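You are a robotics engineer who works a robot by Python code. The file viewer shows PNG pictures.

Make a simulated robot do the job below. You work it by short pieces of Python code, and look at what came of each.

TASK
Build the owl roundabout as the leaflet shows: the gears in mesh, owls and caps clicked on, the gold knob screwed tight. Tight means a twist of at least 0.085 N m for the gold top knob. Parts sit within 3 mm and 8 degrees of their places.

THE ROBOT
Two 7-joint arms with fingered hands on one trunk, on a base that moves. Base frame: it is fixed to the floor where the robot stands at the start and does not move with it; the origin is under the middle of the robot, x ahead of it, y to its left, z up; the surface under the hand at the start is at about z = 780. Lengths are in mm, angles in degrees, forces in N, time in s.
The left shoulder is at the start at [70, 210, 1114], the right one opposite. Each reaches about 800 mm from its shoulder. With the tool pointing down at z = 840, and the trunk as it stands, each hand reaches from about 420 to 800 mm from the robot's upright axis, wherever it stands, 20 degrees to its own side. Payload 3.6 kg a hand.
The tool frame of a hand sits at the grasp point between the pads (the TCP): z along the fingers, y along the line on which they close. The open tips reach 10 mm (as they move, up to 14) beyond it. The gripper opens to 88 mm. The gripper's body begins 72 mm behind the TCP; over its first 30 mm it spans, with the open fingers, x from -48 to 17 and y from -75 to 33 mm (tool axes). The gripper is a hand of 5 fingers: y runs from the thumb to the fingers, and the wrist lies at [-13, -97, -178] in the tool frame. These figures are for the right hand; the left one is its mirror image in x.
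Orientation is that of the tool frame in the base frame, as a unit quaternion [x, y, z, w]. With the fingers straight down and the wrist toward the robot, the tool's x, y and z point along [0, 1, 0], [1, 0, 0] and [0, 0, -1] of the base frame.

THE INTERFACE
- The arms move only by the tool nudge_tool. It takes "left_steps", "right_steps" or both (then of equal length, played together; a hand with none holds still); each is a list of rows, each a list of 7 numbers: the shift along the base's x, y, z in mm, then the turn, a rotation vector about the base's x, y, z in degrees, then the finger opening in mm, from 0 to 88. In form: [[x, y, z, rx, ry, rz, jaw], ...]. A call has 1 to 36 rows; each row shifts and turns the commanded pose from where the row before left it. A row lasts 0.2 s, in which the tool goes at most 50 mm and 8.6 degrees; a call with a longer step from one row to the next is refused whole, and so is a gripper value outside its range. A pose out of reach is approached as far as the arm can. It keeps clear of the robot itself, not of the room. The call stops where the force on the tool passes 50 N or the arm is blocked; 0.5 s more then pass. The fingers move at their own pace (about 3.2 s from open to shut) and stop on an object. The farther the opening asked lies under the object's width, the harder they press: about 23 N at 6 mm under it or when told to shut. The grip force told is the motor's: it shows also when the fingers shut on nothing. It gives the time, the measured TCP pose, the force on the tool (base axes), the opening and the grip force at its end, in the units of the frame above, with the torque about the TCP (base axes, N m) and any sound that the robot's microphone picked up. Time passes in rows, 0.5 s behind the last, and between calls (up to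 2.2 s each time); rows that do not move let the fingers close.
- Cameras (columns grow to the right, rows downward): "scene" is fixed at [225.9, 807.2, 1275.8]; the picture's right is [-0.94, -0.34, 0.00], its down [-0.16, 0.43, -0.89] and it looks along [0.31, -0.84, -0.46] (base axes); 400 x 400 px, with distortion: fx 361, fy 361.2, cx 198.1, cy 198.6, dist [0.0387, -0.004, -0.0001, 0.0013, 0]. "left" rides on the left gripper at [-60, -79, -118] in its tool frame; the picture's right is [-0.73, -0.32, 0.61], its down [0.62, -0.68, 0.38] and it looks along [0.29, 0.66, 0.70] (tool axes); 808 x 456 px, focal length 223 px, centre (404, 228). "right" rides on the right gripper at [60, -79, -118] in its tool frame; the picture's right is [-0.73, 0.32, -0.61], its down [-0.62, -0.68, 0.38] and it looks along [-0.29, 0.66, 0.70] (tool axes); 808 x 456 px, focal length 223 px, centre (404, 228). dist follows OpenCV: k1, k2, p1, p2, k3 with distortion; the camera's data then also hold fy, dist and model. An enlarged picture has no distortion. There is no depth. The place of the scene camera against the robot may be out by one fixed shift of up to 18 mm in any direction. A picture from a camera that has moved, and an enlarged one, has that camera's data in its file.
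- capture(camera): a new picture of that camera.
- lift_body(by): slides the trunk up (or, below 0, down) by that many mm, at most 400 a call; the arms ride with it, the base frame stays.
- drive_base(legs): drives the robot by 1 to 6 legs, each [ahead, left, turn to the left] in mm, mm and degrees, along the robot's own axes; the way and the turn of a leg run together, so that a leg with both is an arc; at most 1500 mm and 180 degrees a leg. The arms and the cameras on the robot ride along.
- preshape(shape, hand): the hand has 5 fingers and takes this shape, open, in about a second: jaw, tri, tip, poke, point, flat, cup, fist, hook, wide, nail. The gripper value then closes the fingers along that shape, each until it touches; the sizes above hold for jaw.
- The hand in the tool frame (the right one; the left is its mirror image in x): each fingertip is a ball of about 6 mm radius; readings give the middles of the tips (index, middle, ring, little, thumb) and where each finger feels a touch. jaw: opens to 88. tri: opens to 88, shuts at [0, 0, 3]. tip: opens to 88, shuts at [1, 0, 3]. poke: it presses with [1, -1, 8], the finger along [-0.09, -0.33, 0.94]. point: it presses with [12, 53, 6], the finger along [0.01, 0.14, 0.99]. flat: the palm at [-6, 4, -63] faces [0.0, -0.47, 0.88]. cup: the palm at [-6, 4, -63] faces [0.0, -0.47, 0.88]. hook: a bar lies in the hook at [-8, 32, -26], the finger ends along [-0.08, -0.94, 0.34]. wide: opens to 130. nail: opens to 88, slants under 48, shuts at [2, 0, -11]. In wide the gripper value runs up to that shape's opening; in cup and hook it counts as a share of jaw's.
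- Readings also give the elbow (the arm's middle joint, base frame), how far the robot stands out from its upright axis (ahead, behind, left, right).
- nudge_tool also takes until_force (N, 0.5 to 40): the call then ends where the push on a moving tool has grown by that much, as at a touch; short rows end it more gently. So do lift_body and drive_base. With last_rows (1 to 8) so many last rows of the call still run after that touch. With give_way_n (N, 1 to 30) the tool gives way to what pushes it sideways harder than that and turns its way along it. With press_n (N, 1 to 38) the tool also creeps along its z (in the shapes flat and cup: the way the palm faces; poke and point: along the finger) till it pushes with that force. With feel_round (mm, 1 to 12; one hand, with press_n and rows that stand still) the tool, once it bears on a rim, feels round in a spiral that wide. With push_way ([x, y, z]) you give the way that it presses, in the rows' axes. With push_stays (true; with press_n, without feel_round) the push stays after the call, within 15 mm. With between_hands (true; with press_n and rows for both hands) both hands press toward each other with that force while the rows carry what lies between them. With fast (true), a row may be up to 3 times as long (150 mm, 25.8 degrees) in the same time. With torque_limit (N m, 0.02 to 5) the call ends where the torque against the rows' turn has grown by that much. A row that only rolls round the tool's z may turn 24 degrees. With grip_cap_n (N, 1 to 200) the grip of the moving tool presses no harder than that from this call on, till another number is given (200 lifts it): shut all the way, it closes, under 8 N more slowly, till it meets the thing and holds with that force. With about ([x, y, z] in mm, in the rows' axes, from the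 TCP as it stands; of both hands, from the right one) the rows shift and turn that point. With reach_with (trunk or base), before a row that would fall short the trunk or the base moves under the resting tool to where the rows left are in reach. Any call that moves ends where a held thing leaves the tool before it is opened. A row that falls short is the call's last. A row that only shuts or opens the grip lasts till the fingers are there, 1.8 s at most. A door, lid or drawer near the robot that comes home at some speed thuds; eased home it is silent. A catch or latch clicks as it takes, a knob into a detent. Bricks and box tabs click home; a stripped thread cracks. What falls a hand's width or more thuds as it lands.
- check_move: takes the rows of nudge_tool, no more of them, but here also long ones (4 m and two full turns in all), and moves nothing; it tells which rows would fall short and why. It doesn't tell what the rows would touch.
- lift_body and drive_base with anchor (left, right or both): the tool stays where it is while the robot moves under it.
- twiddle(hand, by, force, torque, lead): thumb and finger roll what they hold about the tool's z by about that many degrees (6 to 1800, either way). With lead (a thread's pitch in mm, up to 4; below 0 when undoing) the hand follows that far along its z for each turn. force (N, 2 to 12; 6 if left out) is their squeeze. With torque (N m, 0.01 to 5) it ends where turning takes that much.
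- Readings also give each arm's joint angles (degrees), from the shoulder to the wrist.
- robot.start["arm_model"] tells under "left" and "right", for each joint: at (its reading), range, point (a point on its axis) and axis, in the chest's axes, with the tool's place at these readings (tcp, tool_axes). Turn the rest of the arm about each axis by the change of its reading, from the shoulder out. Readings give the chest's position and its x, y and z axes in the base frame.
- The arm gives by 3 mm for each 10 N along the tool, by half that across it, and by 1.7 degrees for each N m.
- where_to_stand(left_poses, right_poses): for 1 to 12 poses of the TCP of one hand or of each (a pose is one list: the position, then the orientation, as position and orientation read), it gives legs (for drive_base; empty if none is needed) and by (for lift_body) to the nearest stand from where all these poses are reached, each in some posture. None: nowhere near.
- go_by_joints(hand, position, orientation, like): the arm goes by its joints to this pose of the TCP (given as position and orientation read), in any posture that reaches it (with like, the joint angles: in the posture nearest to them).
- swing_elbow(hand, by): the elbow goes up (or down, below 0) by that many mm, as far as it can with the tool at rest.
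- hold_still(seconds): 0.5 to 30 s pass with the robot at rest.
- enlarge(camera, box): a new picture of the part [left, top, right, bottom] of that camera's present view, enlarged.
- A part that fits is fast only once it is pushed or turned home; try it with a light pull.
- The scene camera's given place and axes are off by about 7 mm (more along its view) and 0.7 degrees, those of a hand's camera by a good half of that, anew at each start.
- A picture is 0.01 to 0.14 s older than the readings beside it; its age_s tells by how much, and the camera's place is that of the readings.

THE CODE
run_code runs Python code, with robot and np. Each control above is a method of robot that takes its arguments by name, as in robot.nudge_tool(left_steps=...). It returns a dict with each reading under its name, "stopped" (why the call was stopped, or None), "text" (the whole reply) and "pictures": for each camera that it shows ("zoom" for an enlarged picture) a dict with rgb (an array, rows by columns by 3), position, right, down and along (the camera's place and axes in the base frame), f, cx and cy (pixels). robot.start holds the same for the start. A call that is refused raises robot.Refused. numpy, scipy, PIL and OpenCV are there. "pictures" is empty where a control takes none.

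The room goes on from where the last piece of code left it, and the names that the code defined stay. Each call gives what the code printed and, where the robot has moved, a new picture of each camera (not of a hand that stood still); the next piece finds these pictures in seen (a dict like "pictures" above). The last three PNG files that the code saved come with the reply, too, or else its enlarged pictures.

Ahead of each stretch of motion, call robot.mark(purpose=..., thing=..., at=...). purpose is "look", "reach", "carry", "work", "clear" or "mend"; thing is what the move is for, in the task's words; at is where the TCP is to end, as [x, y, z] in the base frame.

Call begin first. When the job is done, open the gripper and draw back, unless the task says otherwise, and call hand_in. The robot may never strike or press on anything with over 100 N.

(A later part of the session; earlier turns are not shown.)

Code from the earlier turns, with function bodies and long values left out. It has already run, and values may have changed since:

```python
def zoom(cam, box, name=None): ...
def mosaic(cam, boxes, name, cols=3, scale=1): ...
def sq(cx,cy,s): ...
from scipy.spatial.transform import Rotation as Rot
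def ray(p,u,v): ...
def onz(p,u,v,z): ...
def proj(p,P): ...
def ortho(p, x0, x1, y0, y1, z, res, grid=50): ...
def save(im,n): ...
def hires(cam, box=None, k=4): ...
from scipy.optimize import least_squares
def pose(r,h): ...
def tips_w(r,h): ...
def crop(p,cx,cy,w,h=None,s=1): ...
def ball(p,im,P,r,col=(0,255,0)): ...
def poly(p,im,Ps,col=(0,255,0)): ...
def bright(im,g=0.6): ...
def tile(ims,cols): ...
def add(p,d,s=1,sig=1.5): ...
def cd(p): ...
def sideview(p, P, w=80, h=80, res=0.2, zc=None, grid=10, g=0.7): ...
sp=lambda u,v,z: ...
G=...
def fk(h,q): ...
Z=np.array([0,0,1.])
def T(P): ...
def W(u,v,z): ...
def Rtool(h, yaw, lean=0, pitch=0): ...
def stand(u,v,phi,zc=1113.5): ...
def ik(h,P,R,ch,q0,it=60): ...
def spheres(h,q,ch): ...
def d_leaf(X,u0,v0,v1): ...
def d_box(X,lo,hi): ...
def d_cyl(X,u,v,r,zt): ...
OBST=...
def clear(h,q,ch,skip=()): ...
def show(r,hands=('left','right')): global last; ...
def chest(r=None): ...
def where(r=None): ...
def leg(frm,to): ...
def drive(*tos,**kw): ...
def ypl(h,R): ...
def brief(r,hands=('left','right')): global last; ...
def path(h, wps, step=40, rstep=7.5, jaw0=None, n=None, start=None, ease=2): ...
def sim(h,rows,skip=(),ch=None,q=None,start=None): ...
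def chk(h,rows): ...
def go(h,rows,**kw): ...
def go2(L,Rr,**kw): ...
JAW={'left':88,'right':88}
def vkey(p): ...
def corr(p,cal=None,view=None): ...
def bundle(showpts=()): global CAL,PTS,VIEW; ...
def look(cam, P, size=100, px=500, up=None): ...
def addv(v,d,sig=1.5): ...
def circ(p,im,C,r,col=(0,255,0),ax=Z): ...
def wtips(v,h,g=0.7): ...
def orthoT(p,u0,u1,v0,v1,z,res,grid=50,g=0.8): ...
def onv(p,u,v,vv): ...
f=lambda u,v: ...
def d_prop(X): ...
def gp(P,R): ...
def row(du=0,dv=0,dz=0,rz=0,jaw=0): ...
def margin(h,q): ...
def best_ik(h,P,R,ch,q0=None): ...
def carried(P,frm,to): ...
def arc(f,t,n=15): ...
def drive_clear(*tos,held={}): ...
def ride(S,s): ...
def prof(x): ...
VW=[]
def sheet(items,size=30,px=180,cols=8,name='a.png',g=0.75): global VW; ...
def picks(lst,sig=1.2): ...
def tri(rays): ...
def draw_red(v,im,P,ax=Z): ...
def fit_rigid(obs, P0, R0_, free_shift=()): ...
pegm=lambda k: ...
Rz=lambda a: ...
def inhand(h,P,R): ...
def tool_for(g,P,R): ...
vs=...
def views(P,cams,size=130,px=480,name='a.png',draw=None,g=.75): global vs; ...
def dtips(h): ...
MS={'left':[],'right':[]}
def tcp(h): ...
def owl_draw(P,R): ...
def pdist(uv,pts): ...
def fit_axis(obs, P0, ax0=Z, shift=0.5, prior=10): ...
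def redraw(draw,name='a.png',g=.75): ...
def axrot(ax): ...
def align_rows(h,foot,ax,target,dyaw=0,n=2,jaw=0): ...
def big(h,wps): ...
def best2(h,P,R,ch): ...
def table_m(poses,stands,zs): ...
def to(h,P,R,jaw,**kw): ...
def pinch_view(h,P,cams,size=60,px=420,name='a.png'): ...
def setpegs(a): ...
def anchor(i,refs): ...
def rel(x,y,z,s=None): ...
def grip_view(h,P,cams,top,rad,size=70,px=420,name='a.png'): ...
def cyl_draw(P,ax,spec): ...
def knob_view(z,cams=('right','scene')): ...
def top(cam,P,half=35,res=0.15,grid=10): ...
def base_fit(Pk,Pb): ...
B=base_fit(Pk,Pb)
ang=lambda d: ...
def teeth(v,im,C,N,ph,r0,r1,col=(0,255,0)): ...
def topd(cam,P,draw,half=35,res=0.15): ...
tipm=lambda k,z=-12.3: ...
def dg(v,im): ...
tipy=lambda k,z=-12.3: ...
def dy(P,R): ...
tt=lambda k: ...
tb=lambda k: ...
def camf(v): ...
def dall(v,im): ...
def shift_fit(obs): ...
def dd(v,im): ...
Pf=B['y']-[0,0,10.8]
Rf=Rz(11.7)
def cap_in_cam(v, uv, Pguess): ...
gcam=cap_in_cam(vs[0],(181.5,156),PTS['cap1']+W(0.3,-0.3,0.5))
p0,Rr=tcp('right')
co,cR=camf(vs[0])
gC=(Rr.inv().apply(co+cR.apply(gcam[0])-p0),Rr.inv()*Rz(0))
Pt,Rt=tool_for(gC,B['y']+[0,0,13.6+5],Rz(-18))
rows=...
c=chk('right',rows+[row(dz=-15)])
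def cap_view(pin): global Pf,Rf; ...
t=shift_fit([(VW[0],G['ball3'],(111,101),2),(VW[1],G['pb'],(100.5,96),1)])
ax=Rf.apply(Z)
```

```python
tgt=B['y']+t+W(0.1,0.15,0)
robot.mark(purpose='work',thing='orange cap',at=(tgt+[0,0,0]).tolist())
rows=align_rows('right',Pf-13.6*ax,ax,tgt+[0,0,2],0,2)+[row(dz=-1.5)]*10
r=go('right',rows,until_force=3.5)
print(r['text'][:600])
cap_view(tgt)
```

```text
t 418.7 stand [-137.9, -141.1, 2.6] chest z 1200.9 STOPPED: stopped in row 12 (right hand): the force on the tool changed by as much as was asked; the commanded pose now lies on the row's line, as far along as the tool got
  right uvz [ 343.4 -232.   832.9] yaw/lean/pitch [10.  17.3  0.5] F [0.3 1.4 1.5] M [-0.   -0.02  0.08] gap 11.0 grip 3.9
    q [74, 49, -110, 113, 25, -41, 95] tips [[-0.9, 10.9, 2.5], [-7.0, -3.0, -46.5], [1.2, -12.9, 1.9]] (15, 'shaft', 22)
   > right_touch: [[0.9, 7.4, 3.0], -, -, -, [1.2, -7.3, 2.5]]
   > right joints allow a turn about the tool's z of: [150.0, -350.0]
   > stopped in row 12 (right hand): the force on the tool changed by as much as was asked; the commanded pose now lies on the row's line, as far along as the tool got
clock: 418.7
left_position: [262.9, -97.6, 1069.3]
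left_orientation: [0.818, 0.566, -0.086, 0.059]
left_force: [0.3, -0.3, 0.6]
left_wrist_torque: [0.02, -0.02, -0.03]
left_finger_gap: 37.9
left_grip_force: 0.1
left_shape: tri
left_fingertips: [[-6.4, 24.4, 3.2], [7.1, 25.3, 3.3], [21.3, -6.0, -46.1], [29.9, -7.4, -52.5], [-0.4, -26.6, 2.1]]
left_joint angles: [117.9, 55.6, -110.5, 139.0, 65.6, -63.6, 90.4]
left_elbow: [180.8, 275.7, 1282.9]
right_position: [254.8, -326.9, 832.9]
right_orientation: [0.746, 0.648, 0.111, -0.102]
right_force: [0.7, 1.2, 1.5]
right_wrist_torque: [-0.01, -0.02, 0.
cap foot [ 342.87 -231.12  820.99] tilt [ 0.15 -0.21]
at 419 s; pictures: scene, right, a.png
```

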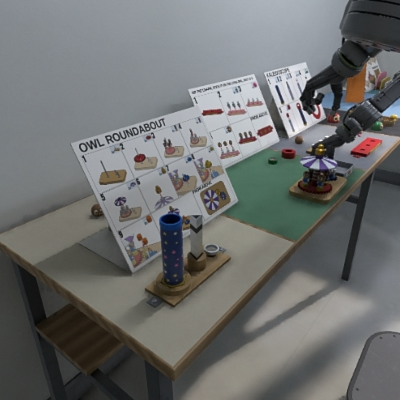

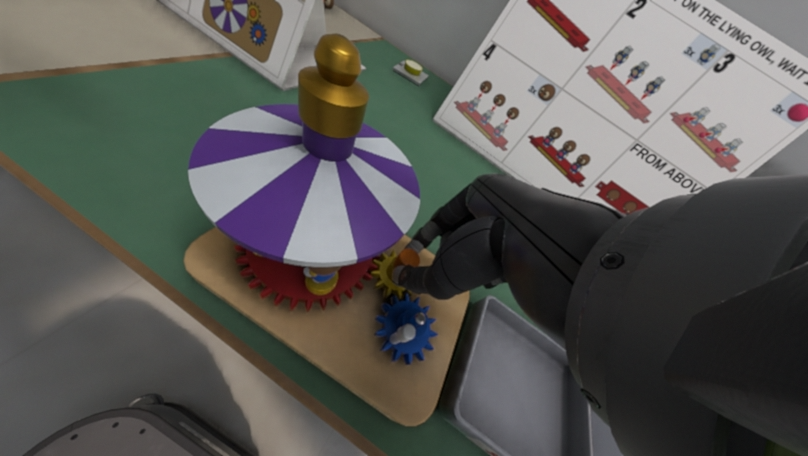

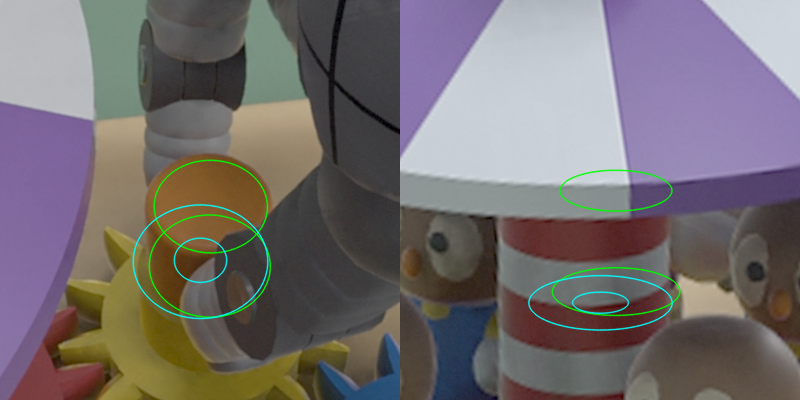

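```python
rows=[row(du=0.2,dv=0.8,dz=-0.3)]+[row(dz=-0.8)]*6
r=go('right',rows,until_force=4.5)
print([l for l in r['text'].split('\n') if 'heard' in l])
cap_view(tgt)
```

```text
t 420.5 stand [-137.9, -141.1, 2.6] chest z 1200.8 STOPPED: stopped in row 7 (right hand): the force on the tool changed by as much as was asked; the commanded pose now lies on the row's line, as far along as the tool got
  right uvz [ 343.4 -232.5  830.8] yaw/lean/pitch [10.1 17.3  0.5] F [-0.3 -0.7  1. ] M [ 0.01 -0.01  0.01] gap 11.1 grip 3.8
    q [73, 49, -110, 113, 25, -41, 95] tips [[-0.9, 10.9, 2.5], [-7.0, -3.0, -46.5], [1.2, -12.9, 1.9]] (16, 'shaft', 22)
   > right_touch: [[-0.4, 6.6, 3.1], -, -, -, [0.8, -8.3, 1.6]]
   > right joints allow a turn about the tool's z of: [150.0, -350.0]
   > stopped in row 7 (right hand): the force on the tool changed by as much as was asked; the commanded pose now lies on the row's line, as far along as the tool got
[]
cap foot [ 343.17 -229.95  819.98] tilt [ 0.29 -0.23]
at 421 s; pictures: scene, a.png
```

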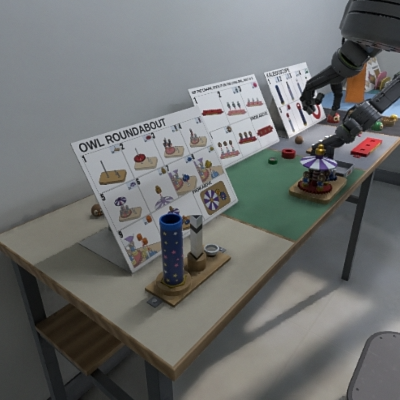

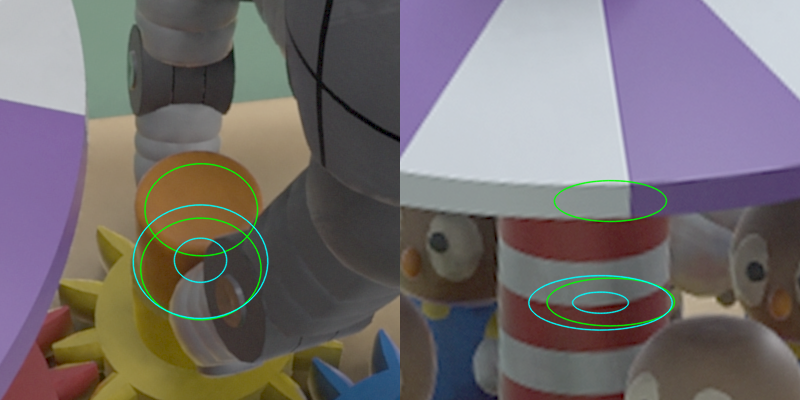

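```python
rows=[row()]*2+[row(dz=-0.8)]*7
r=go('right',rows,until_force=10,grip_cap_n=12)
print([l for l in r['text'].split('\n') if 'heard' in l])
cap_view(tgt)
```

```text
t 422.5 stand [-137.9, -141.1, 2.6] chest z 1201.4 
  right uvz [ 344.9 -231.3  828.1] yaw/lean/pitch [10.1 17.4  0.4] F [ 0.6 -1.5  7.9] M [0.04 0.03 0.02] gap 11.1 grip 11.8
    q [73, 49, -109, 112, 25, -41, 95] tips [[2.4, 10.0, 3.1], [-6.7, -1.9, -48.9], [0.7, -10.7, 2.2]] (15, 'shaft', 22)
   > right_touch: [[2.3, 7.6, 3.2], -, -, -, [0.2, -6.7, 0.9]]
   > right joints allow a turn about the tool's z of: [150.0, -350.0]
[]
cap foot [ 344.48 -230.9   817.89] tilt [ 0.06 -0.31]
at 423 s; pictures: scene, a.png
```

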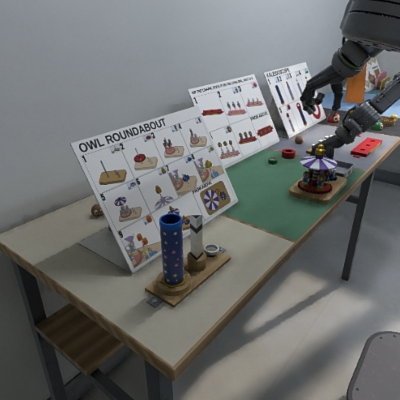

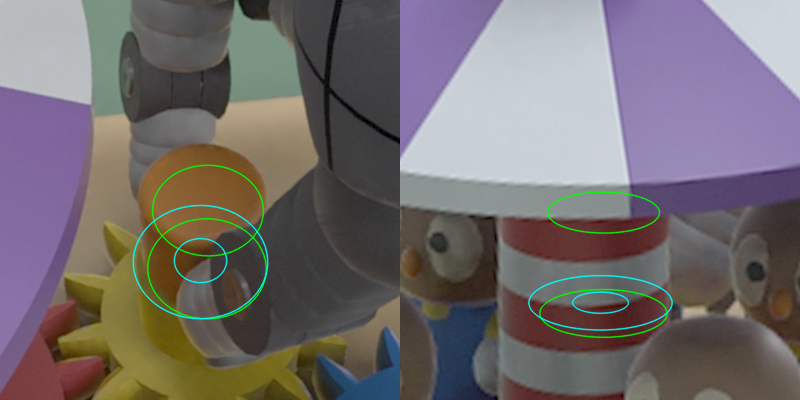

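```python
views(tgt+[0,0,-5],('right','left'),size=44,px=520,g=0.5)
```

```text
at 423 s; pictures: a.png
```

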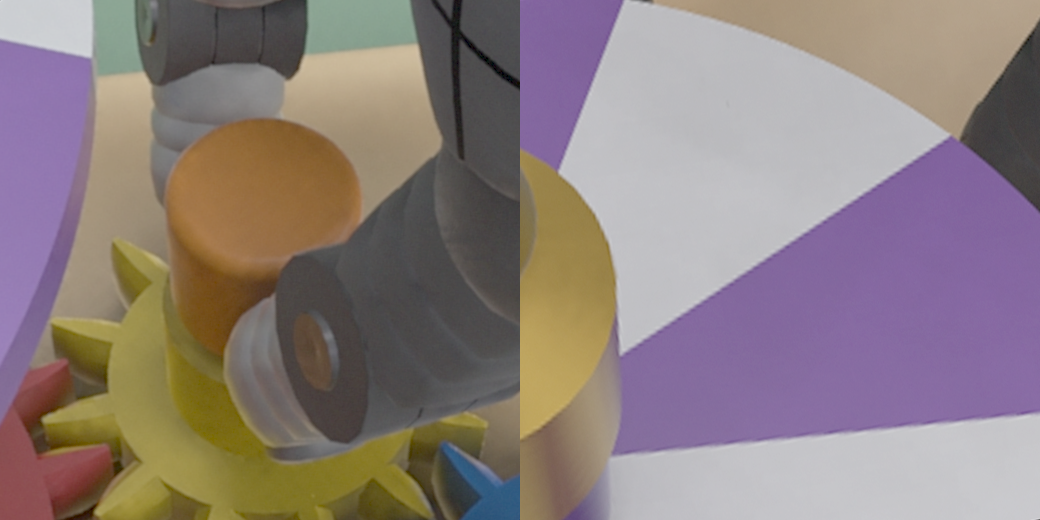

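```python
rows=[row(dv=-0.3,dz=-1.2)]+[row(dz=-1.2)]*2
r=go('right',rows,until_force=8,grip_cap_n=15)
print([l for l in r['text'].split('\n') if 'heard' in l])
views(tgt+[0,0,-5],('right',),size=44,px=520,g=0.5)
```

```text
t 423.4 stand [-137.9, -141.1, 2.6] chest z 1201.4 
  right uvz [ 344.1 -232.1  825.8] yaw/lean/pitch [10.  17.5  0.3] F [ 0.4 -1.6 11.8] M [ 0.04 -0.01  0.02] gap 10.9 grip 15.0
    q [72, 49, -109, 112, 24, -41, 95] tips [[0.7, 10.3, 3.4], [-8.0, -1.7, -50.0], [3.3, -10.7, 1.7]] (15, 'shaft', 22)
   > right_touch: [[1.3, 7.6, 3.2], -, -, -, [2.3, -7.9, 1.9]]
   > right joints allow a turn about the tool's z of: [150.0, -350.0]
   > heard: snap
['heard: snap']
at 423 s; pictures: scene, a.png
```

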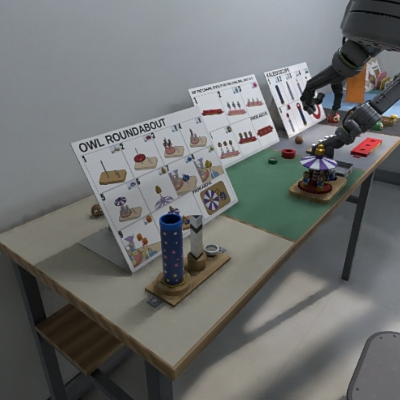

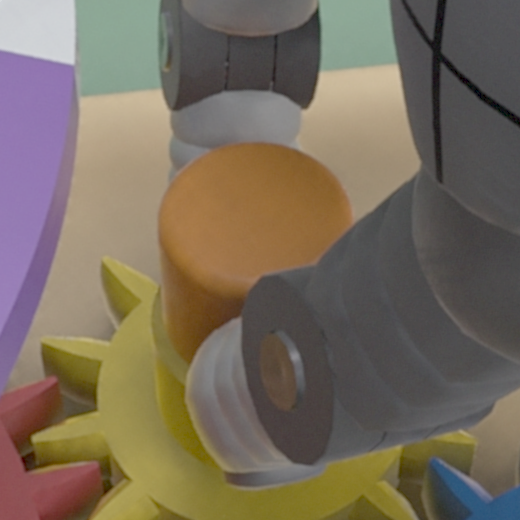

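```python
print({k:T(v).round(0).tolist() for k,v in PTS.items()})
```

```text
{'blue': [531.0, -195.0, 800.0], 'canopy': [566.0, -68.0, 811.0], 'cap1': [479.0, -57.0, 794.0], 'cap2': [410.0, -869.0, 794.0], 'dBL': [650.0, -130.0, 785.0], 'dBR': [643.0, -550.0, 785.0], 'dTL': [799.0, -132.0, 1045.0], 'foot': [664.0, 31.0, 783.0], 'g1': [792.0, 21.0, 788.0], 'g2': [798.0, -41.0, 791.0], 'g3': [739.0, -51.0, 788.0], 'g4': [729.0, 10.0, 789.0], 'glue': [763.0, -16.0, 801.0], 'greenring': [545.0, -312.0, 796.0], 'head': [567.0, -576.0, 796.0], 'headA': [331.0, 56.0, 817.0], 'headB': [283.0, 111.0, 817.0], 'headC': [598.0, -428.0, 817.0], 'headD': [390.0, -784.0, 817.0], 'kBL': [631.0, -613.0, 785.0], 'knobball': [614.0, 505.0, 800.0], 'left0_0': [563.0, 109.0, 1113.0], 'left1_0': [559.0, 123.0, 1111.0], 'left2_0': [555.0, 136.0, 1115.0], 'left4_0': [466.0, 83.0, 1113.0], 'lens': [372.0, 292.0, 806.0], 'oBL': [467.0, 448.0, 785.0], 'oBR': [473.0, 29.0, 785.0], 'oTL': [618.0, 449.0, 1045.0], 'oTR': [622.0, 29.0, 1045.0], 'peg0': [361.0, -125.0, 814.0], 'peg1': [315.0, -124.0, 814.0], 'pg1': [742.0, 230.0, 796.0], 'pg2': [698.0, 224.0, 796.0], 'pg3': [704.0, 181.0, 796.0], 'pg4': [747.0, 186.0, 796.0], 'pinb_t': [329.0, -239.0, 830.0], 'pinb_w': [329.0, -239.0, 800.0], 'piny_t': [357.0, -211.0, 830.0], 'piny_w': [357.0, -211.0, 800.0], 'red': [761.0, 120.0, 810.0], 'red2': [723.0, 205.0, 810.0], 'redring': [529.0, -404.0, 806.0], 'right0_0': [502.0, -309.0, 1031.0], 'right0_2': [779.0, 146.0, 848.0], 'right1_0': [507.0, -322.0, 1030.0], 'right1_2': [788.0, 136.0, 842.0], 'right2_0': [511.0, -335.0, 1033.0], 'right4_0': [409.0, -345.0, 1032.0], 'screw': [372.0, 258.0, 786.0], 'shaft_t': [338.0, -147.0, 921.0], 'shaft_w': [338.0, -147.0, 800.0], 'sleeve_t': [299.0, 522.0, 831.0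], 'tube': [372.0, 419.0, 942.0], 'yellow': [795.0, 435.0, 799.0], 'peg2': [315.0, -169.0, 814.0], 'peg3': [360.0, -170.0, 814.0]}
at 423 s; pictures: none, as the robot has not moved
```

```python
p,R=pose(last,'right')
R1=Rtool('right',10,17); R2=Rtool('right',34,15)
pre=[row(dz=3,jaw=0),row(jaw=22)]
st=(p+[0,0,0.0],R)
rows=pre+path('right',[(p+W(0,-1,22),R1,22),(W(372,-275,868),Rtool('right',16,16),26),(W(405,-335,868),R2,26)],step=24,start=st,jaw0=22)
print(np.round(rows,1))
q=sim('right',rows); chk('right',rows)
print(list(OBST))
views(W(420,-760,800),('scene',),size=420,px=800)
```

```text
[[  0.    0.    3.    0.    0.    0.    0. ]
 [  0.    0.    0.    0.    0.    0.   22. ]
 [ -0.2  -0.1   8.1  -0.2  -0.1  -0.   22. ]
 [ -0.1  -0.7  13.1  -0.3  -0.1  -0.   22. ]
 [  3.  -10.6  11.3  -0.4   0.    1.1  22. ]
 [  6.6 -22.6   7.8  -0.4   0.1   2.7  26. ]
 [  5.4 -21.3   1.8  -0.3   0.    3.3  26. ]
 [  4.2 -19.8   0.   -0.3  -0.    4.4  26. ]
 [  3.8 -20.4   0.   -0.3  -0.    5.7  26. ]
 [  2.3 -13.9   0.   -0.2  -0.    4.4  26. ]
 [  1.1  -7.1   0.   -0.1  -0.    2.4  26. ]]
sim 11 rows; min clear (17, 'shaft', 22) row 0 max err 0 q end [92.0, 55.0, -124.0, 93.0, 113.0, -21.0, -8.0]
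check: every row is in reach
right fingertips at the last pose, as now bent (base frame): [[291.0, -438.0, 863.0], [286.0, -462.0, 913.0], [289.0, -476.0, 914.0], [290.0, -487.0, 915.0], [271.0, -442.0, 865.0]]
['owlleaf', 'prop', 'dip', 'kal', 'wall', 'table', 'tube', 'prism', 'shaft']
at 423 s; pictures: scene, a.png
```

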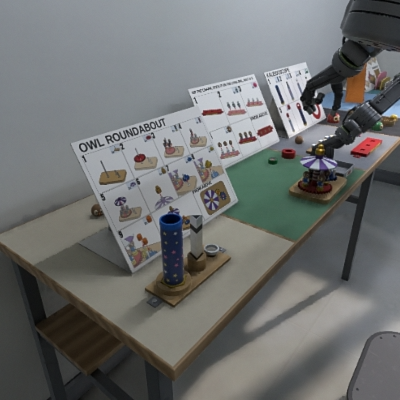

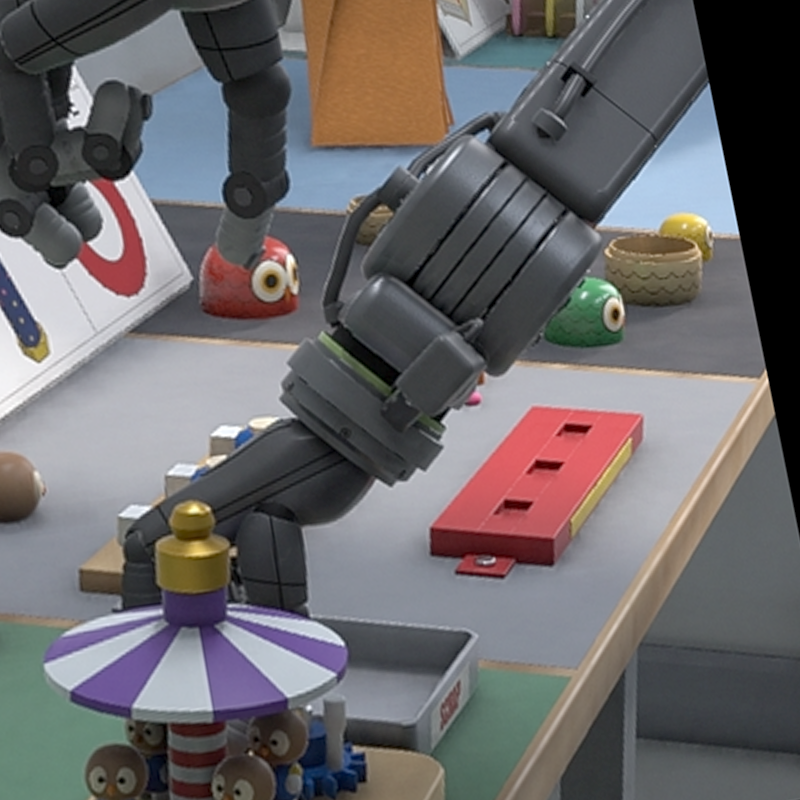

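```python
for (u,v,yaw,lean,pit) in [(405,-335,34,15,0),(360,-335,34,15,0),(330,-335,34,15,0),(315,-258,34,15,0),(360,-335,34,15,8),(360,-335,34,8,0),(360,-335,25,12,0),(360,-335,34,8,8),(315,-258,34,10,6)]:
    rows=pre+path('right',[(p+W(0,-1,22),R1,22),(W(362,-275,868),Rtool('right',16,16),26),(W(u,v,868),Rtool('right',yaw,lean,pit),26)],step=24,start=st,jaw0=22)
    print((u,v,yaw,lean,pit),end=' '); q=sim('right',rows)
```

```text
(405, -335, 34, 15, 0) sim 11 rows; min clear (17, 'shaft', 22) row 0 max err 0 q end [92.0, 54.0, -124.0, 93.0, 114.0, -21.0, -8.0]
(360, -335, 34, 15, 0) sim 10 rows; min clear (17, 'shaft', 22) row 0 max err 0 q end [102.0, 57.0, -138.0, 104.0, 104.0, -13.0, 4.0]
(330, -335, 34, 15, 0) sim 10 rows; min clear (17, 'shaft', 22) row 0 max err 0 q end [107.0, 59.0, -145.0, 111.0, 86.0, -10.0, 22.0]
(315, -258, 34, 15, 0) sim 10 rows; min clear (17, 'shaft', 22) row 0 max err 0 q end [92.0, 56.0, -125.0, 117.0, 51.0, -23.0, 57.0]
(360, -335, 34, 15, 8) sim 10 rows; min clear (17, 'shaft', 22) row 0 max err 0 q end [100.0, 55.0, -133.0, 101.0, 104.0, -24.0, 7.0]
(360, -335, 34, 8, 0) sim 10 rows; min clear (17, 'shaft', 22) row 0 max err 0 q end [102.0, 57.0, -137.0, 108.0, 68.0, -17.0, 36.0]
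(360, -335, 25, 12, 0) sim 10 rows; min clear (17, 'shaft', 22) row 0 max err 0 q end [96.0, 61.0, -129.0, 109.0, 59.0, -21.0, 50.0]
(360, -335, 34, 8, 8) sim 10 rows; min clear (17, 'shaft', 22) row 0 max err 0 q end [104.0, 53.0, -137.0, 105.0, 84.0, -24.0, 25.0]
(315, -258, 34, 10, 6) sim 10 rows; min clear (17, 'shaft', 22) row 0 max err 0 q end [95.0, 51.0, -126.0, 116.0, 56.0, -31.0, 56.0]
at 423 s; pictures: none, as the robot has not moved
```

```python
R2=Rtool('right',34,14,3)
E=W(360,-295,868)
rows=pre+path('right',[(p+W(0,-1,22),R1,22),(W(352,-262,864),Rtool('right',18,16,1),26),(E,R2,26)],step=20,start=st,jaw0=22)
q=sim('right',rows); c=chk('right',rows)
assert 'every row' in c['text']
robot.mark(purpose='clear',thing='orange cap',at=E.tolist())
r=go('right',rows,grip_cap_n=4)
views(B['y']+W(-12,-12,-8),('right','left','scene'),size=100,px=420,g=0.55)
print(drive_clear((-90,-712,2.6)))
```

```text
sim 9 rows; min clear (17, 'shaft', 22) row 0 max err 0 q end [102.0, 50.0, -137.0, 105.0, 83.0, -16.0, 30.0]
check: every row is in reach
right fingertips at the last pose, as now bent (base frame): [[261.0, -387.0, 863.0], [257.0, -409.0, 913.0], [260.0, -423.0, 914.0], [262.0, -434.0, 916.0], [240.0, -391.0, 865.0]]
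t 426.4 stand [-137.9, -141.1, 2.6] chest z 1202.6 
  right uvz [ 361.8 -292.1  865.1] yaw/lean/pitch [33.7 13.7  3. ] F [-0.3 -0.4  0.2] M [0.01 0.   0.01] gap 27.4 grip 0.0
    q [96, 53, -128, 106, 77, -20, 33] tips [[-0.6, 19.4, 3.1], [-6.9, -3.3, -39.6], [0.1, -19.3, 1.1]] (74, 'shaft', 22)
   > right joints allow a turn about the tool's z of: [0.0, 0.0]
drive clear left (122, 'shaft', 'tips') tcp ends [ 323. -579. 1072.]
drive clear right (76, 'table', 'tips') tcp ends [ 404. -860.  869.]
76
at 426 s; pictures: scene, right, a.png
```

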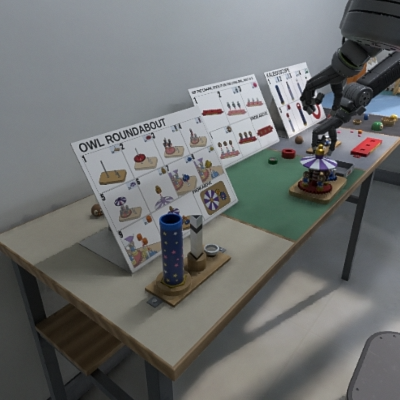

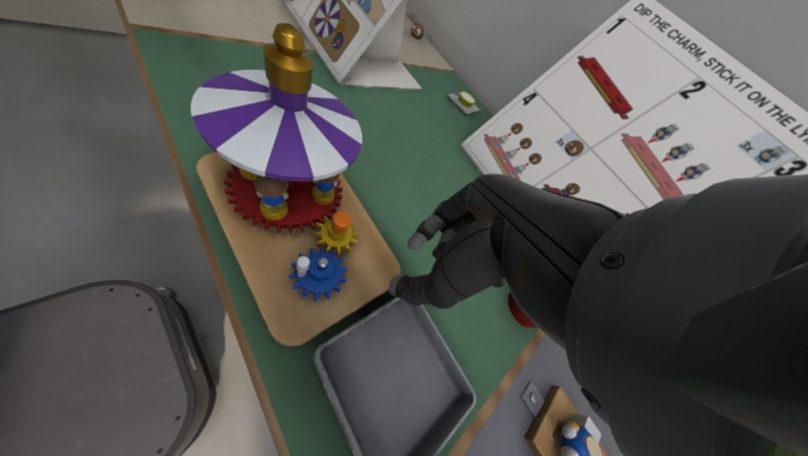

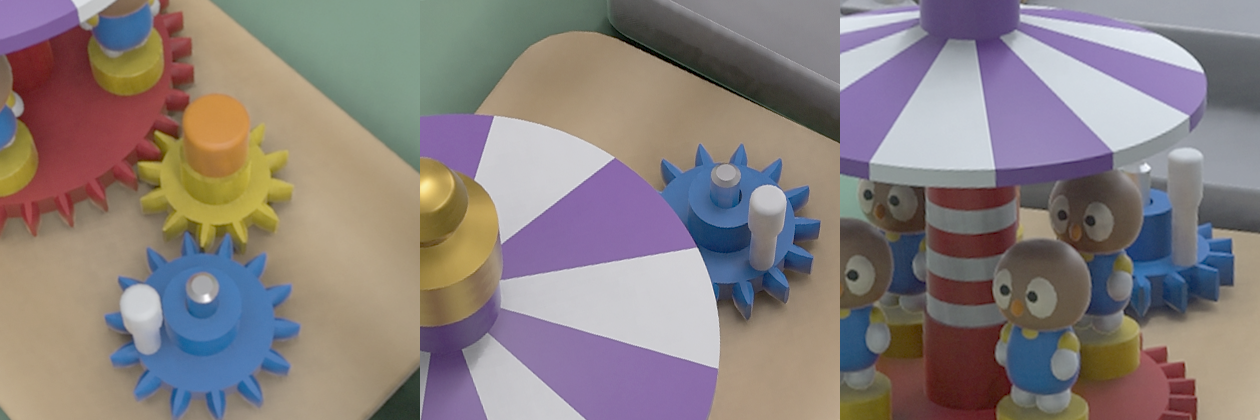

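```python
G['crk']=B['b']+W(13.8*np.cos(np.radians(162.6)),13.8*np.sin(np.radians(162.6)),3.7)
G['c1']=B['y']+[0,0,3.3]
sheet([('right','pb'),('left','pb'),('scene','pb'),('right','c1'),('right','crk'),('left','crk'),('scene','crk'),('right','ball3'),('left','ball3'),('scene','ball3')],size=30,px=240,cols=5,g=0.6)
```

```text
at 426 s; pictures: a.png
```

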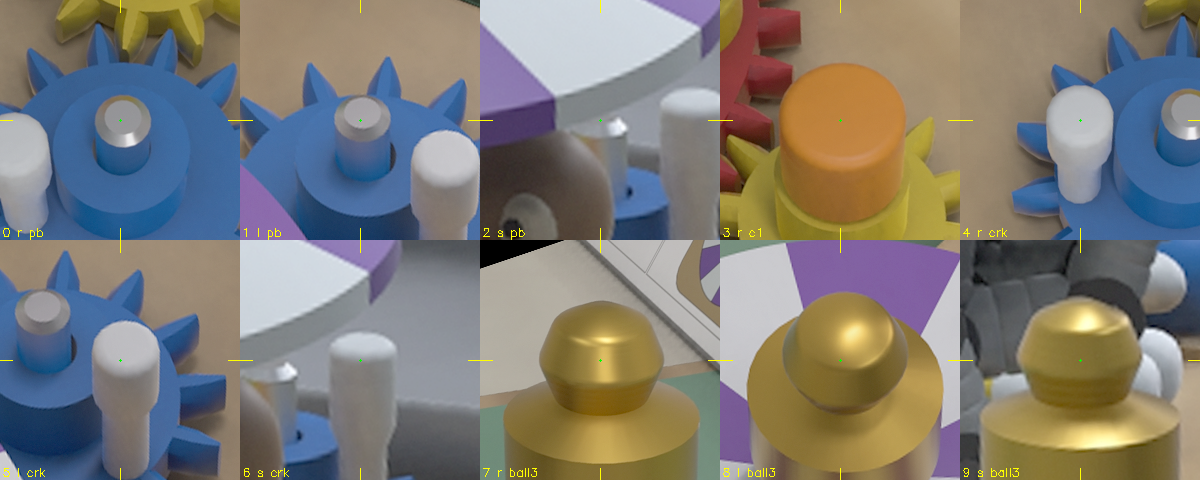

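```python
o0=np.array([123,114])-proj(VW[0],G['pb']); o1=np.array([122,114])-proj(VW[1],G['pb']); o2=np.array([119,119])-proj(VW[2],G['pb'])
s=least_squares(lambda P:np.r_[proj(VW[4],P)+o0-(119,109),proj(VW[5],P)+o1-(126,103),proj(VW[6],P)+o2-(123,103)],G['crk']); G['crk']=s.x; print('crank rel',T(s.x-G['pb']),s.fun.round(1))
s=least_squares(lambda P:np.r_[proj(VW[3],P)+o0-(123,109),3*(P[:2]-G['py'][:2])],G['c1']); G['c1']=s.x; print('cap1 rel',T(s.x-G['py']),s.fun.round(1))
print(T(G['pb']),T(B['b']))
robot.mark(purpose='reach',thing='orange cap',at=W(406,-865,868).tolist())
r=drive((-88,-716,2.6))
views(PTS['cap2'],('right','left','scene'),size=110,px=420,g=0.6)
```

```text
crank rel [-13.66   4.04   6.04] [ 0.8  0.7 -0.1  1.8 -0.  -1.3]
cap1 rel [0.   0.   4.47] [ 0. -0.  0.  0.]
[ 314.71 -257.86  830.3 ] [ 314.71 -257.86  830.3 ]
legs [[23.8, -576.6, 0.0]]
t 430.2 stand [-94.1, -716.7, 1.6] chest z 1201.6 
  left uvz [ 327.8 -592.3 1070.3] yaw/lean/pitch [-3.4 11.8  0. ] F [ 0.   0.  -0.9] M [-0.   -0.02  0.03] gap 37.9 grip 0.2
    q [118, 56, -111, 139, 65, -64, 90] tips [[-6.4, 24.4, 3.2], [7.1, 25.3, 3.3], [-0.4, -26.6, 2.1]] (315, 'table', 22)
  right uvz [ 402.8 -873.7  863.8] yaw/lean/pitch [33.  13.6  3.2] F [-0.1  0.8 -0.6] M [-0.01 -0.01  0.01] gap 27.4 grip 0.0
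    q [96, 53, -128, 106, 77, -20, 33] tips [[-0.6, 19.4, 3.1], [-6.9, -3.3, -39.6], [0.1, -19.3, 1.1]] (108, 'table', 22)
at 430 s; pictures: scene, right, left, a.png
```

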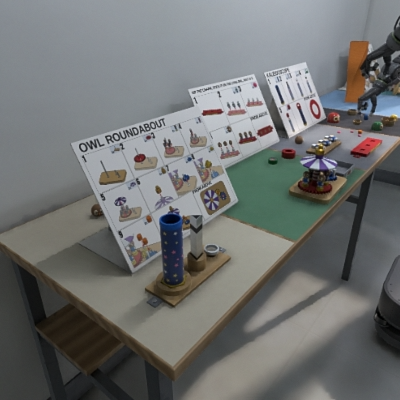

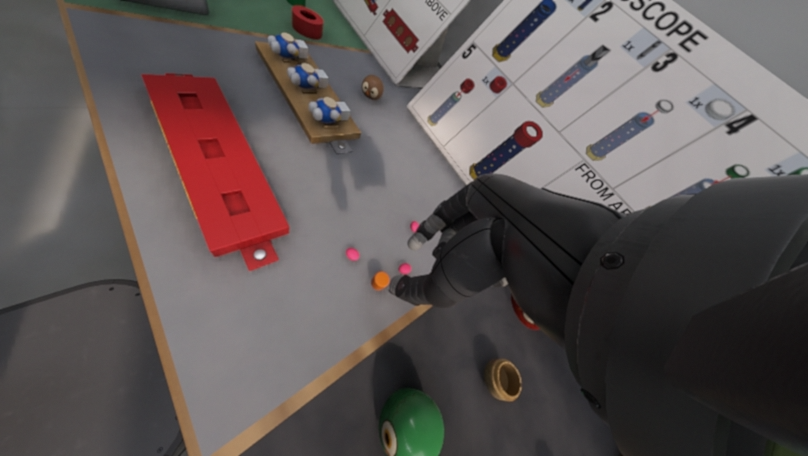

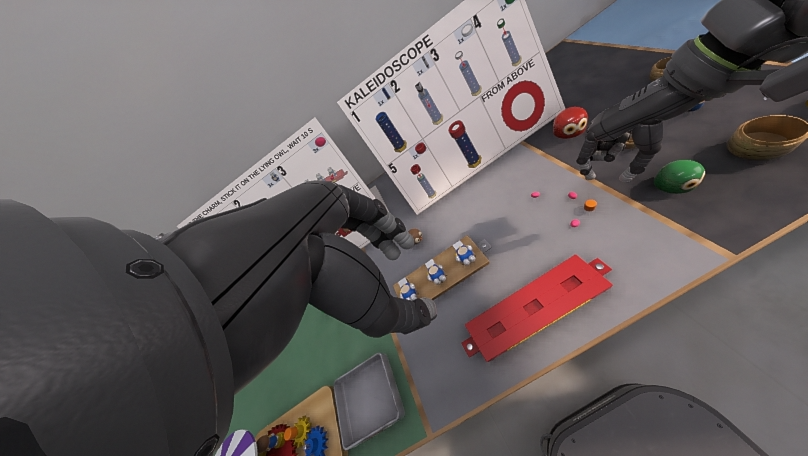

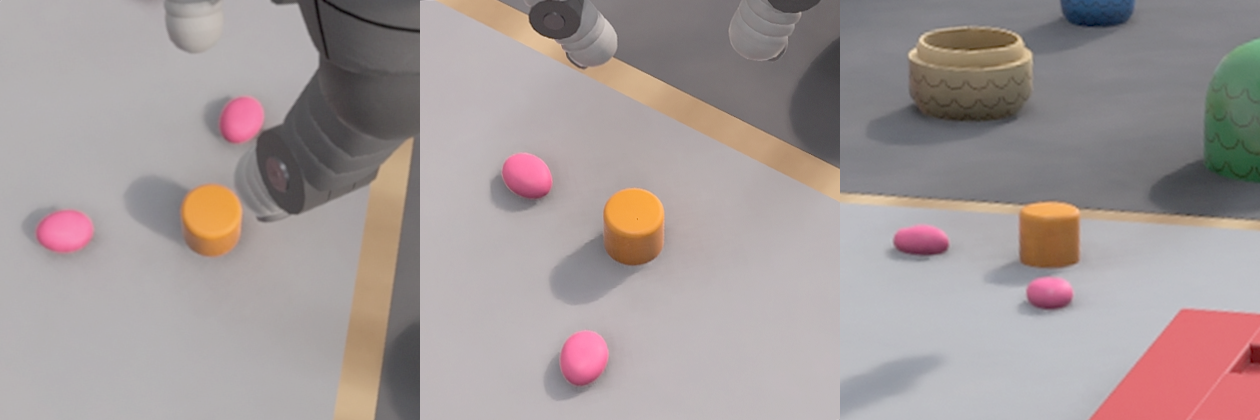

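```python
C2=onz(vs[0],211,211,793.8); C2l=onz(vs[1],214,210,793.8); print(T(C2),T(C2l))
for uv in ((242,120),(65,231)):
    d=T(onz(vs[0],*uv,784)-C2); print(d.round(1),np.degrees(np.arctan2(d[1],d[0])).round())
Rg=Rtool('right',39,14,2)
Cg=(C2+C2l)/2; Cg[2]=789.2
Pg=Cg-Rg.apply([0,-0.5,2.6])
rows=to('right',Pg+[0,0,13],Rg,26,step=20)
sim('right',rows); c=chk('right',rows); assert 'every row' in c['text']
robot.mark(purpose='reach',thing='orange cap',at=Pg.tolist())
r=go('right',rows)
grip_view('right',Cg+[0,0,13],('right','left','scene'),np.r_[Cg[:2],793.8],7)
```

```text
[ 409.57 -868.96  793.8 ] [ 408.92 -869.21  793.8 ]
[34.6 -1.3 -9.8] -2.0
[-10.2  38.3  -9.8] 105.0
sim 4 rows; min clear (47, 'table', 22) row 3 max err 0 q end [85.0, 47.0, -126.0, 94.0, 98.0, -14.0, 4.0]
check: every row is in reach
right fingertips at the last pose, as now bent (base frame): [[139.0, -945.0, 802.0], [126.0, -968.0, 843.0], [128.0, -983.0, 846.0], [132.0, -994.0, 849.0], [104.0, -958.0, 804.0]]
t 431.5 stand [-94.1, -716.7, 1.6] chest z 1204.4 
  right uvz [ 410.  -866.5  804.2] yaw/lean/pitch [39.1 14.   1.8] F [ 1.1 -0.2 -0.7] M [0.01 0.   0.03] gap 27.4 grip 0.0
    q [81, 49, -120, 94, 91, -17, 8] tips [[-0.6, 19.4, 3.1], [-6.9, -3.3, -39.6], [0.1, -19.3, 1.1]] (49, 'table', 22)
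   > right joints allow a turn about the tool's z of: [0.0, 0.0]
target in tool [-1.95 -1.61  2.  ]
at 431 s; pictures: scene, right, a.png
```

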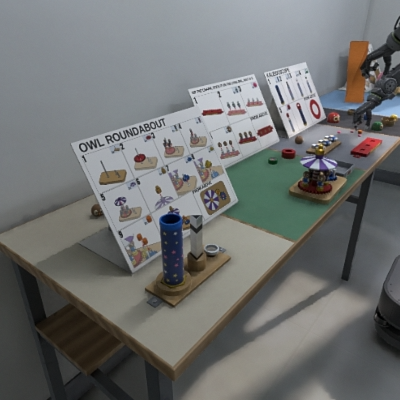

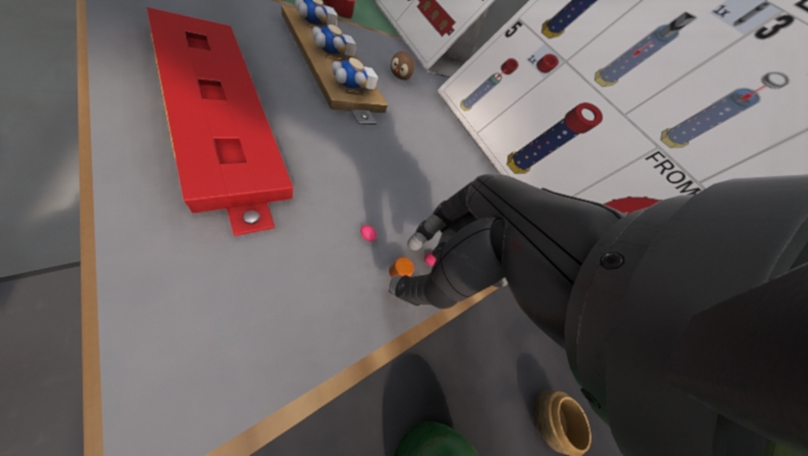

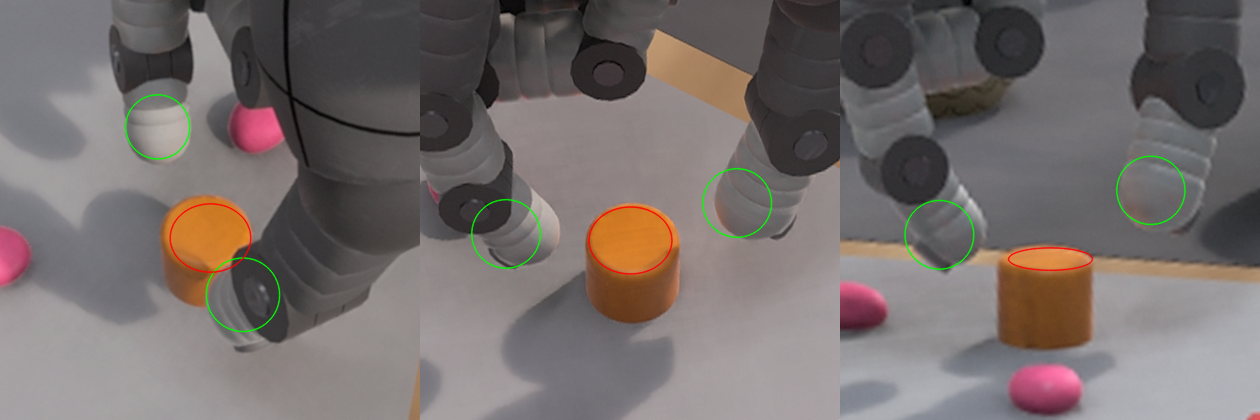

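```python
def t3(uvs,P0):
    s=least_squares(lambda P:np.concatenate([proj(v,P)-uv for v,uv in zip(vs,uvs)]),P0); return s.x,s.fun.round(1)
I,ri=t3([(157,130),(105,230),(112,233)],Cg); Tm,rt=t3([(243,297),(330,204),(318,197)],Cg); Cc,rc=t3([(207,232),(213,239),(205,256)],Cg)
print(T(I),ri,T(Tm),rt,T(Cc),rc,sep='\n')
mid=(I+Tm)/2; d=Cc+[0,0,-4.6]-mid; print('move',T(d),'in tool',Rg.inv().apply(d+[0,0,13]), 'span',np.linalg.norm(I-Tm))
p,R=tcp('right'); print('by pose',T(Pg-p))
print('right-only',T(onz(vs[0],207,232,793.8)))
```

```text
[ 422.38 -855.74  801.53]
[ 2.2  4.5 -5.1  1.9  1.1 -3.8]
[ 393.35 -879.46  803.51]
[ 1.2  6.  -5.9  1.1 -0.4 -4.1]
[ 409.4  -868.7   794.44]
[ 1.1  1.5 -5.  -0.4  3.6 -0.6]
move [  1.53  -1.1  -12.68] in tool [-1.68  0.48 -0.77] span 37.53865080467021
by pose [  0.44  -2.28 -12.86]
right-only [ 410.03 -868.3   793.8 ]
at 431 s; pictures: none, as the robot has not moved
```

```python
rows=[row(0.7,-1.1,-4.3,jaw=26),row(0.4,-0.5,-5.5,jaw=26),row(0,0,-3,jaw=26)]
r=go('right',rows)
grip_view('right',Cg,('right','left','scene'),np.r_[Cg[:2],793.8],7)
```

```text
t 432.4 stand [-94.1, -716.7, 1.6] chest z 1204.4 
  right uvz [ 410.5 -869.2  792.3] yaw/lean/pitch [39.1 13.9  1.6] F [0.2 0.8 0.5] M [-0.01  0.01  0.01] gap 27.4 grip 0.0
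    q [79, 49, -119, 92, 93, -16, 5] tips [[-0.6, 19.4, 3.1], [-6.9, -3.3, -39.6], [0.1, -19.3, 1.1]] (38, 'table', 22)
   > right joints allow a turn about the tool's z of: [0.0, 0.0]
target in tool [ 0.79 -0.48  3.19]
at 432 s; pictures: scene, right, a.png
```

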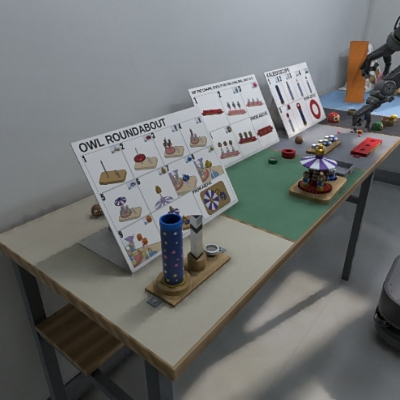

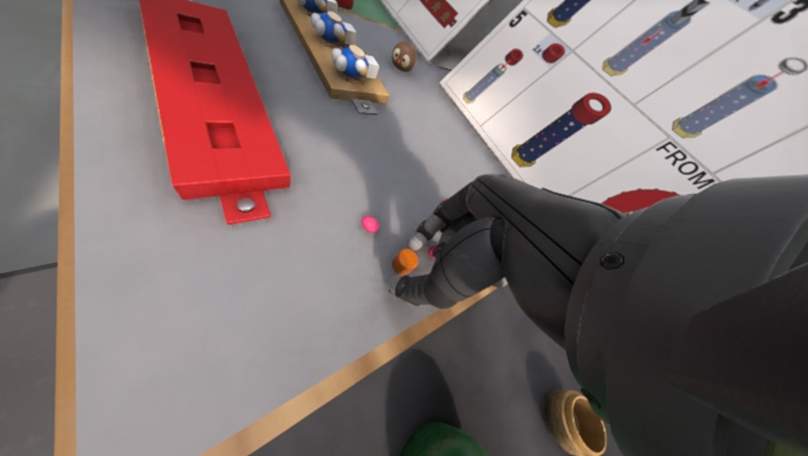

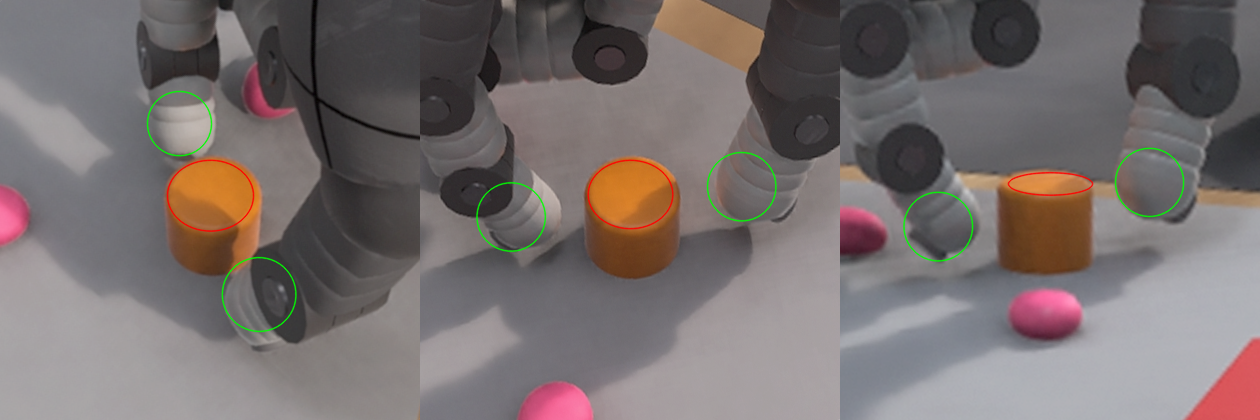

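```python
r=go('right',[row(0,0.3,-0.6,jaw=0),row(),row()],grip_cap_n=4)
grip_view('right',Cg,('right','left','scene'),np.r_[Cg[:2],793.8],7,size=50)
```

```text
t 434.0 stand [-94.1, -716.7, 1.6] chest z 1204.4 
  right uvz [ 411.1 -870.   790.6] yaw/lean/pitch [39.1 13.9  1.6] F [-0.1  0.4  0.2] M [-0.01 -0.03  0.02] gap 14.4 grip 3.9
    q [78, 48, -119, 92, 93, -16, 4] tips [[1.3, 10.5, 2.3], [-7.1, -3.4, -45.0], [0.6, -13.2, 1.2]] (35, 'table', 22)
   > left_mean force: [0.03, -0.17, -0.14]
   > right_mean force: [0.34, 0.03, 0.02]
   > right_touch: [[0.2, 7.7, 1.5], -, -, -, [1.3, -7.6, 1.6]]
   > right joints allow a turn about the tool's z of: [0.0, 0.0]
target in tool [ 1.38 -0.9   2.09]
at 434 s; pictures: scene, right, a.png
```

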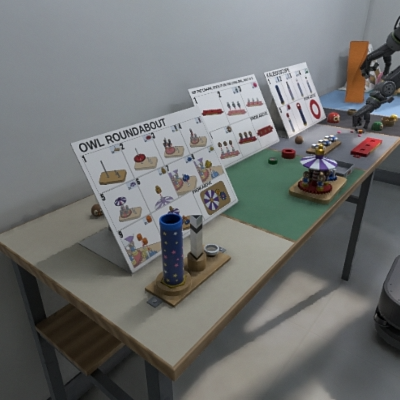

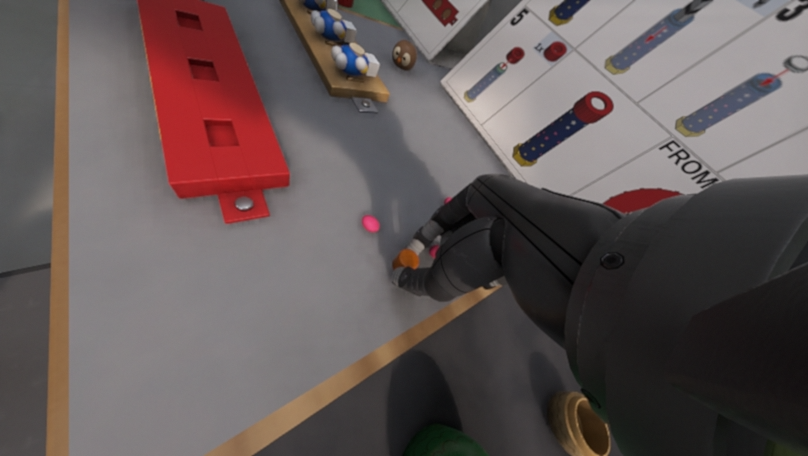

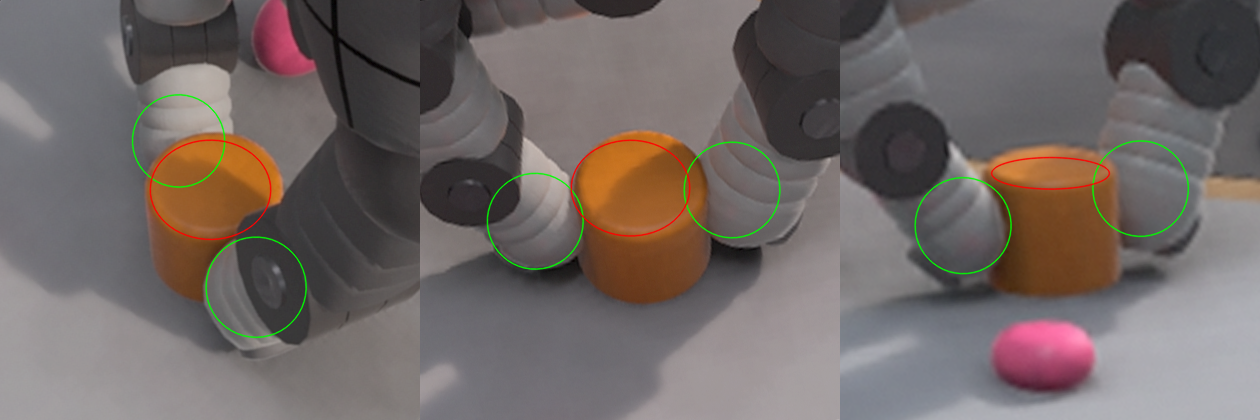

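```python
robot.mark(purpose='carry',thing='orange cap',at=(B['b']+[0,0,14]).tolist())
p,R=pose(last,'right')
rows=path('right',[(p+[0,0,22],R,0),(W(398,-858,868),R,0)],step=16)
sim('right',rows)
r=go('right',rows)
p2,R2=tcp('right'); Pc=p2+(np.r_[Cg[:2],793.8]-p)
views(Pc-[0,0,6],('right','left','scene'),size=32,px=440,g=0.6)
```

```text
sim 7 rows; min clear (39, 'table', 22) row 0 max err 0 q end [89.0, 54.0, -120.0, 105.0, 85.0, -23.0, 18.0]
t 435.8 stand [-94.1, -716.7, 1.6] chest z 1201.3 
  right uvz [ 398.8 -858.8  869.3] yaw/lean/pitch [39.  13.8  1.6] F [ 0.4 -0.4 -0.3] M [-0.02  0.03 -0.02] gap 14.4 grip 4.3
    q [91, 54, -121, 106, 83, -23, 20] tips [[1.3, 10.5, 2.3], [-6.6, -3.8, -46.5], [0.6, -13.2, 1.2]] (114, 'table', 22)
   > right_touch: [[0.0, 6.3, 1.8], -, -, -, [0.8, -8.1, 1.3]]
   > right joints allow a turn about the tool's z of: [0.0, 0.0]
at 436 s; pictures: scene, right, a.png
```

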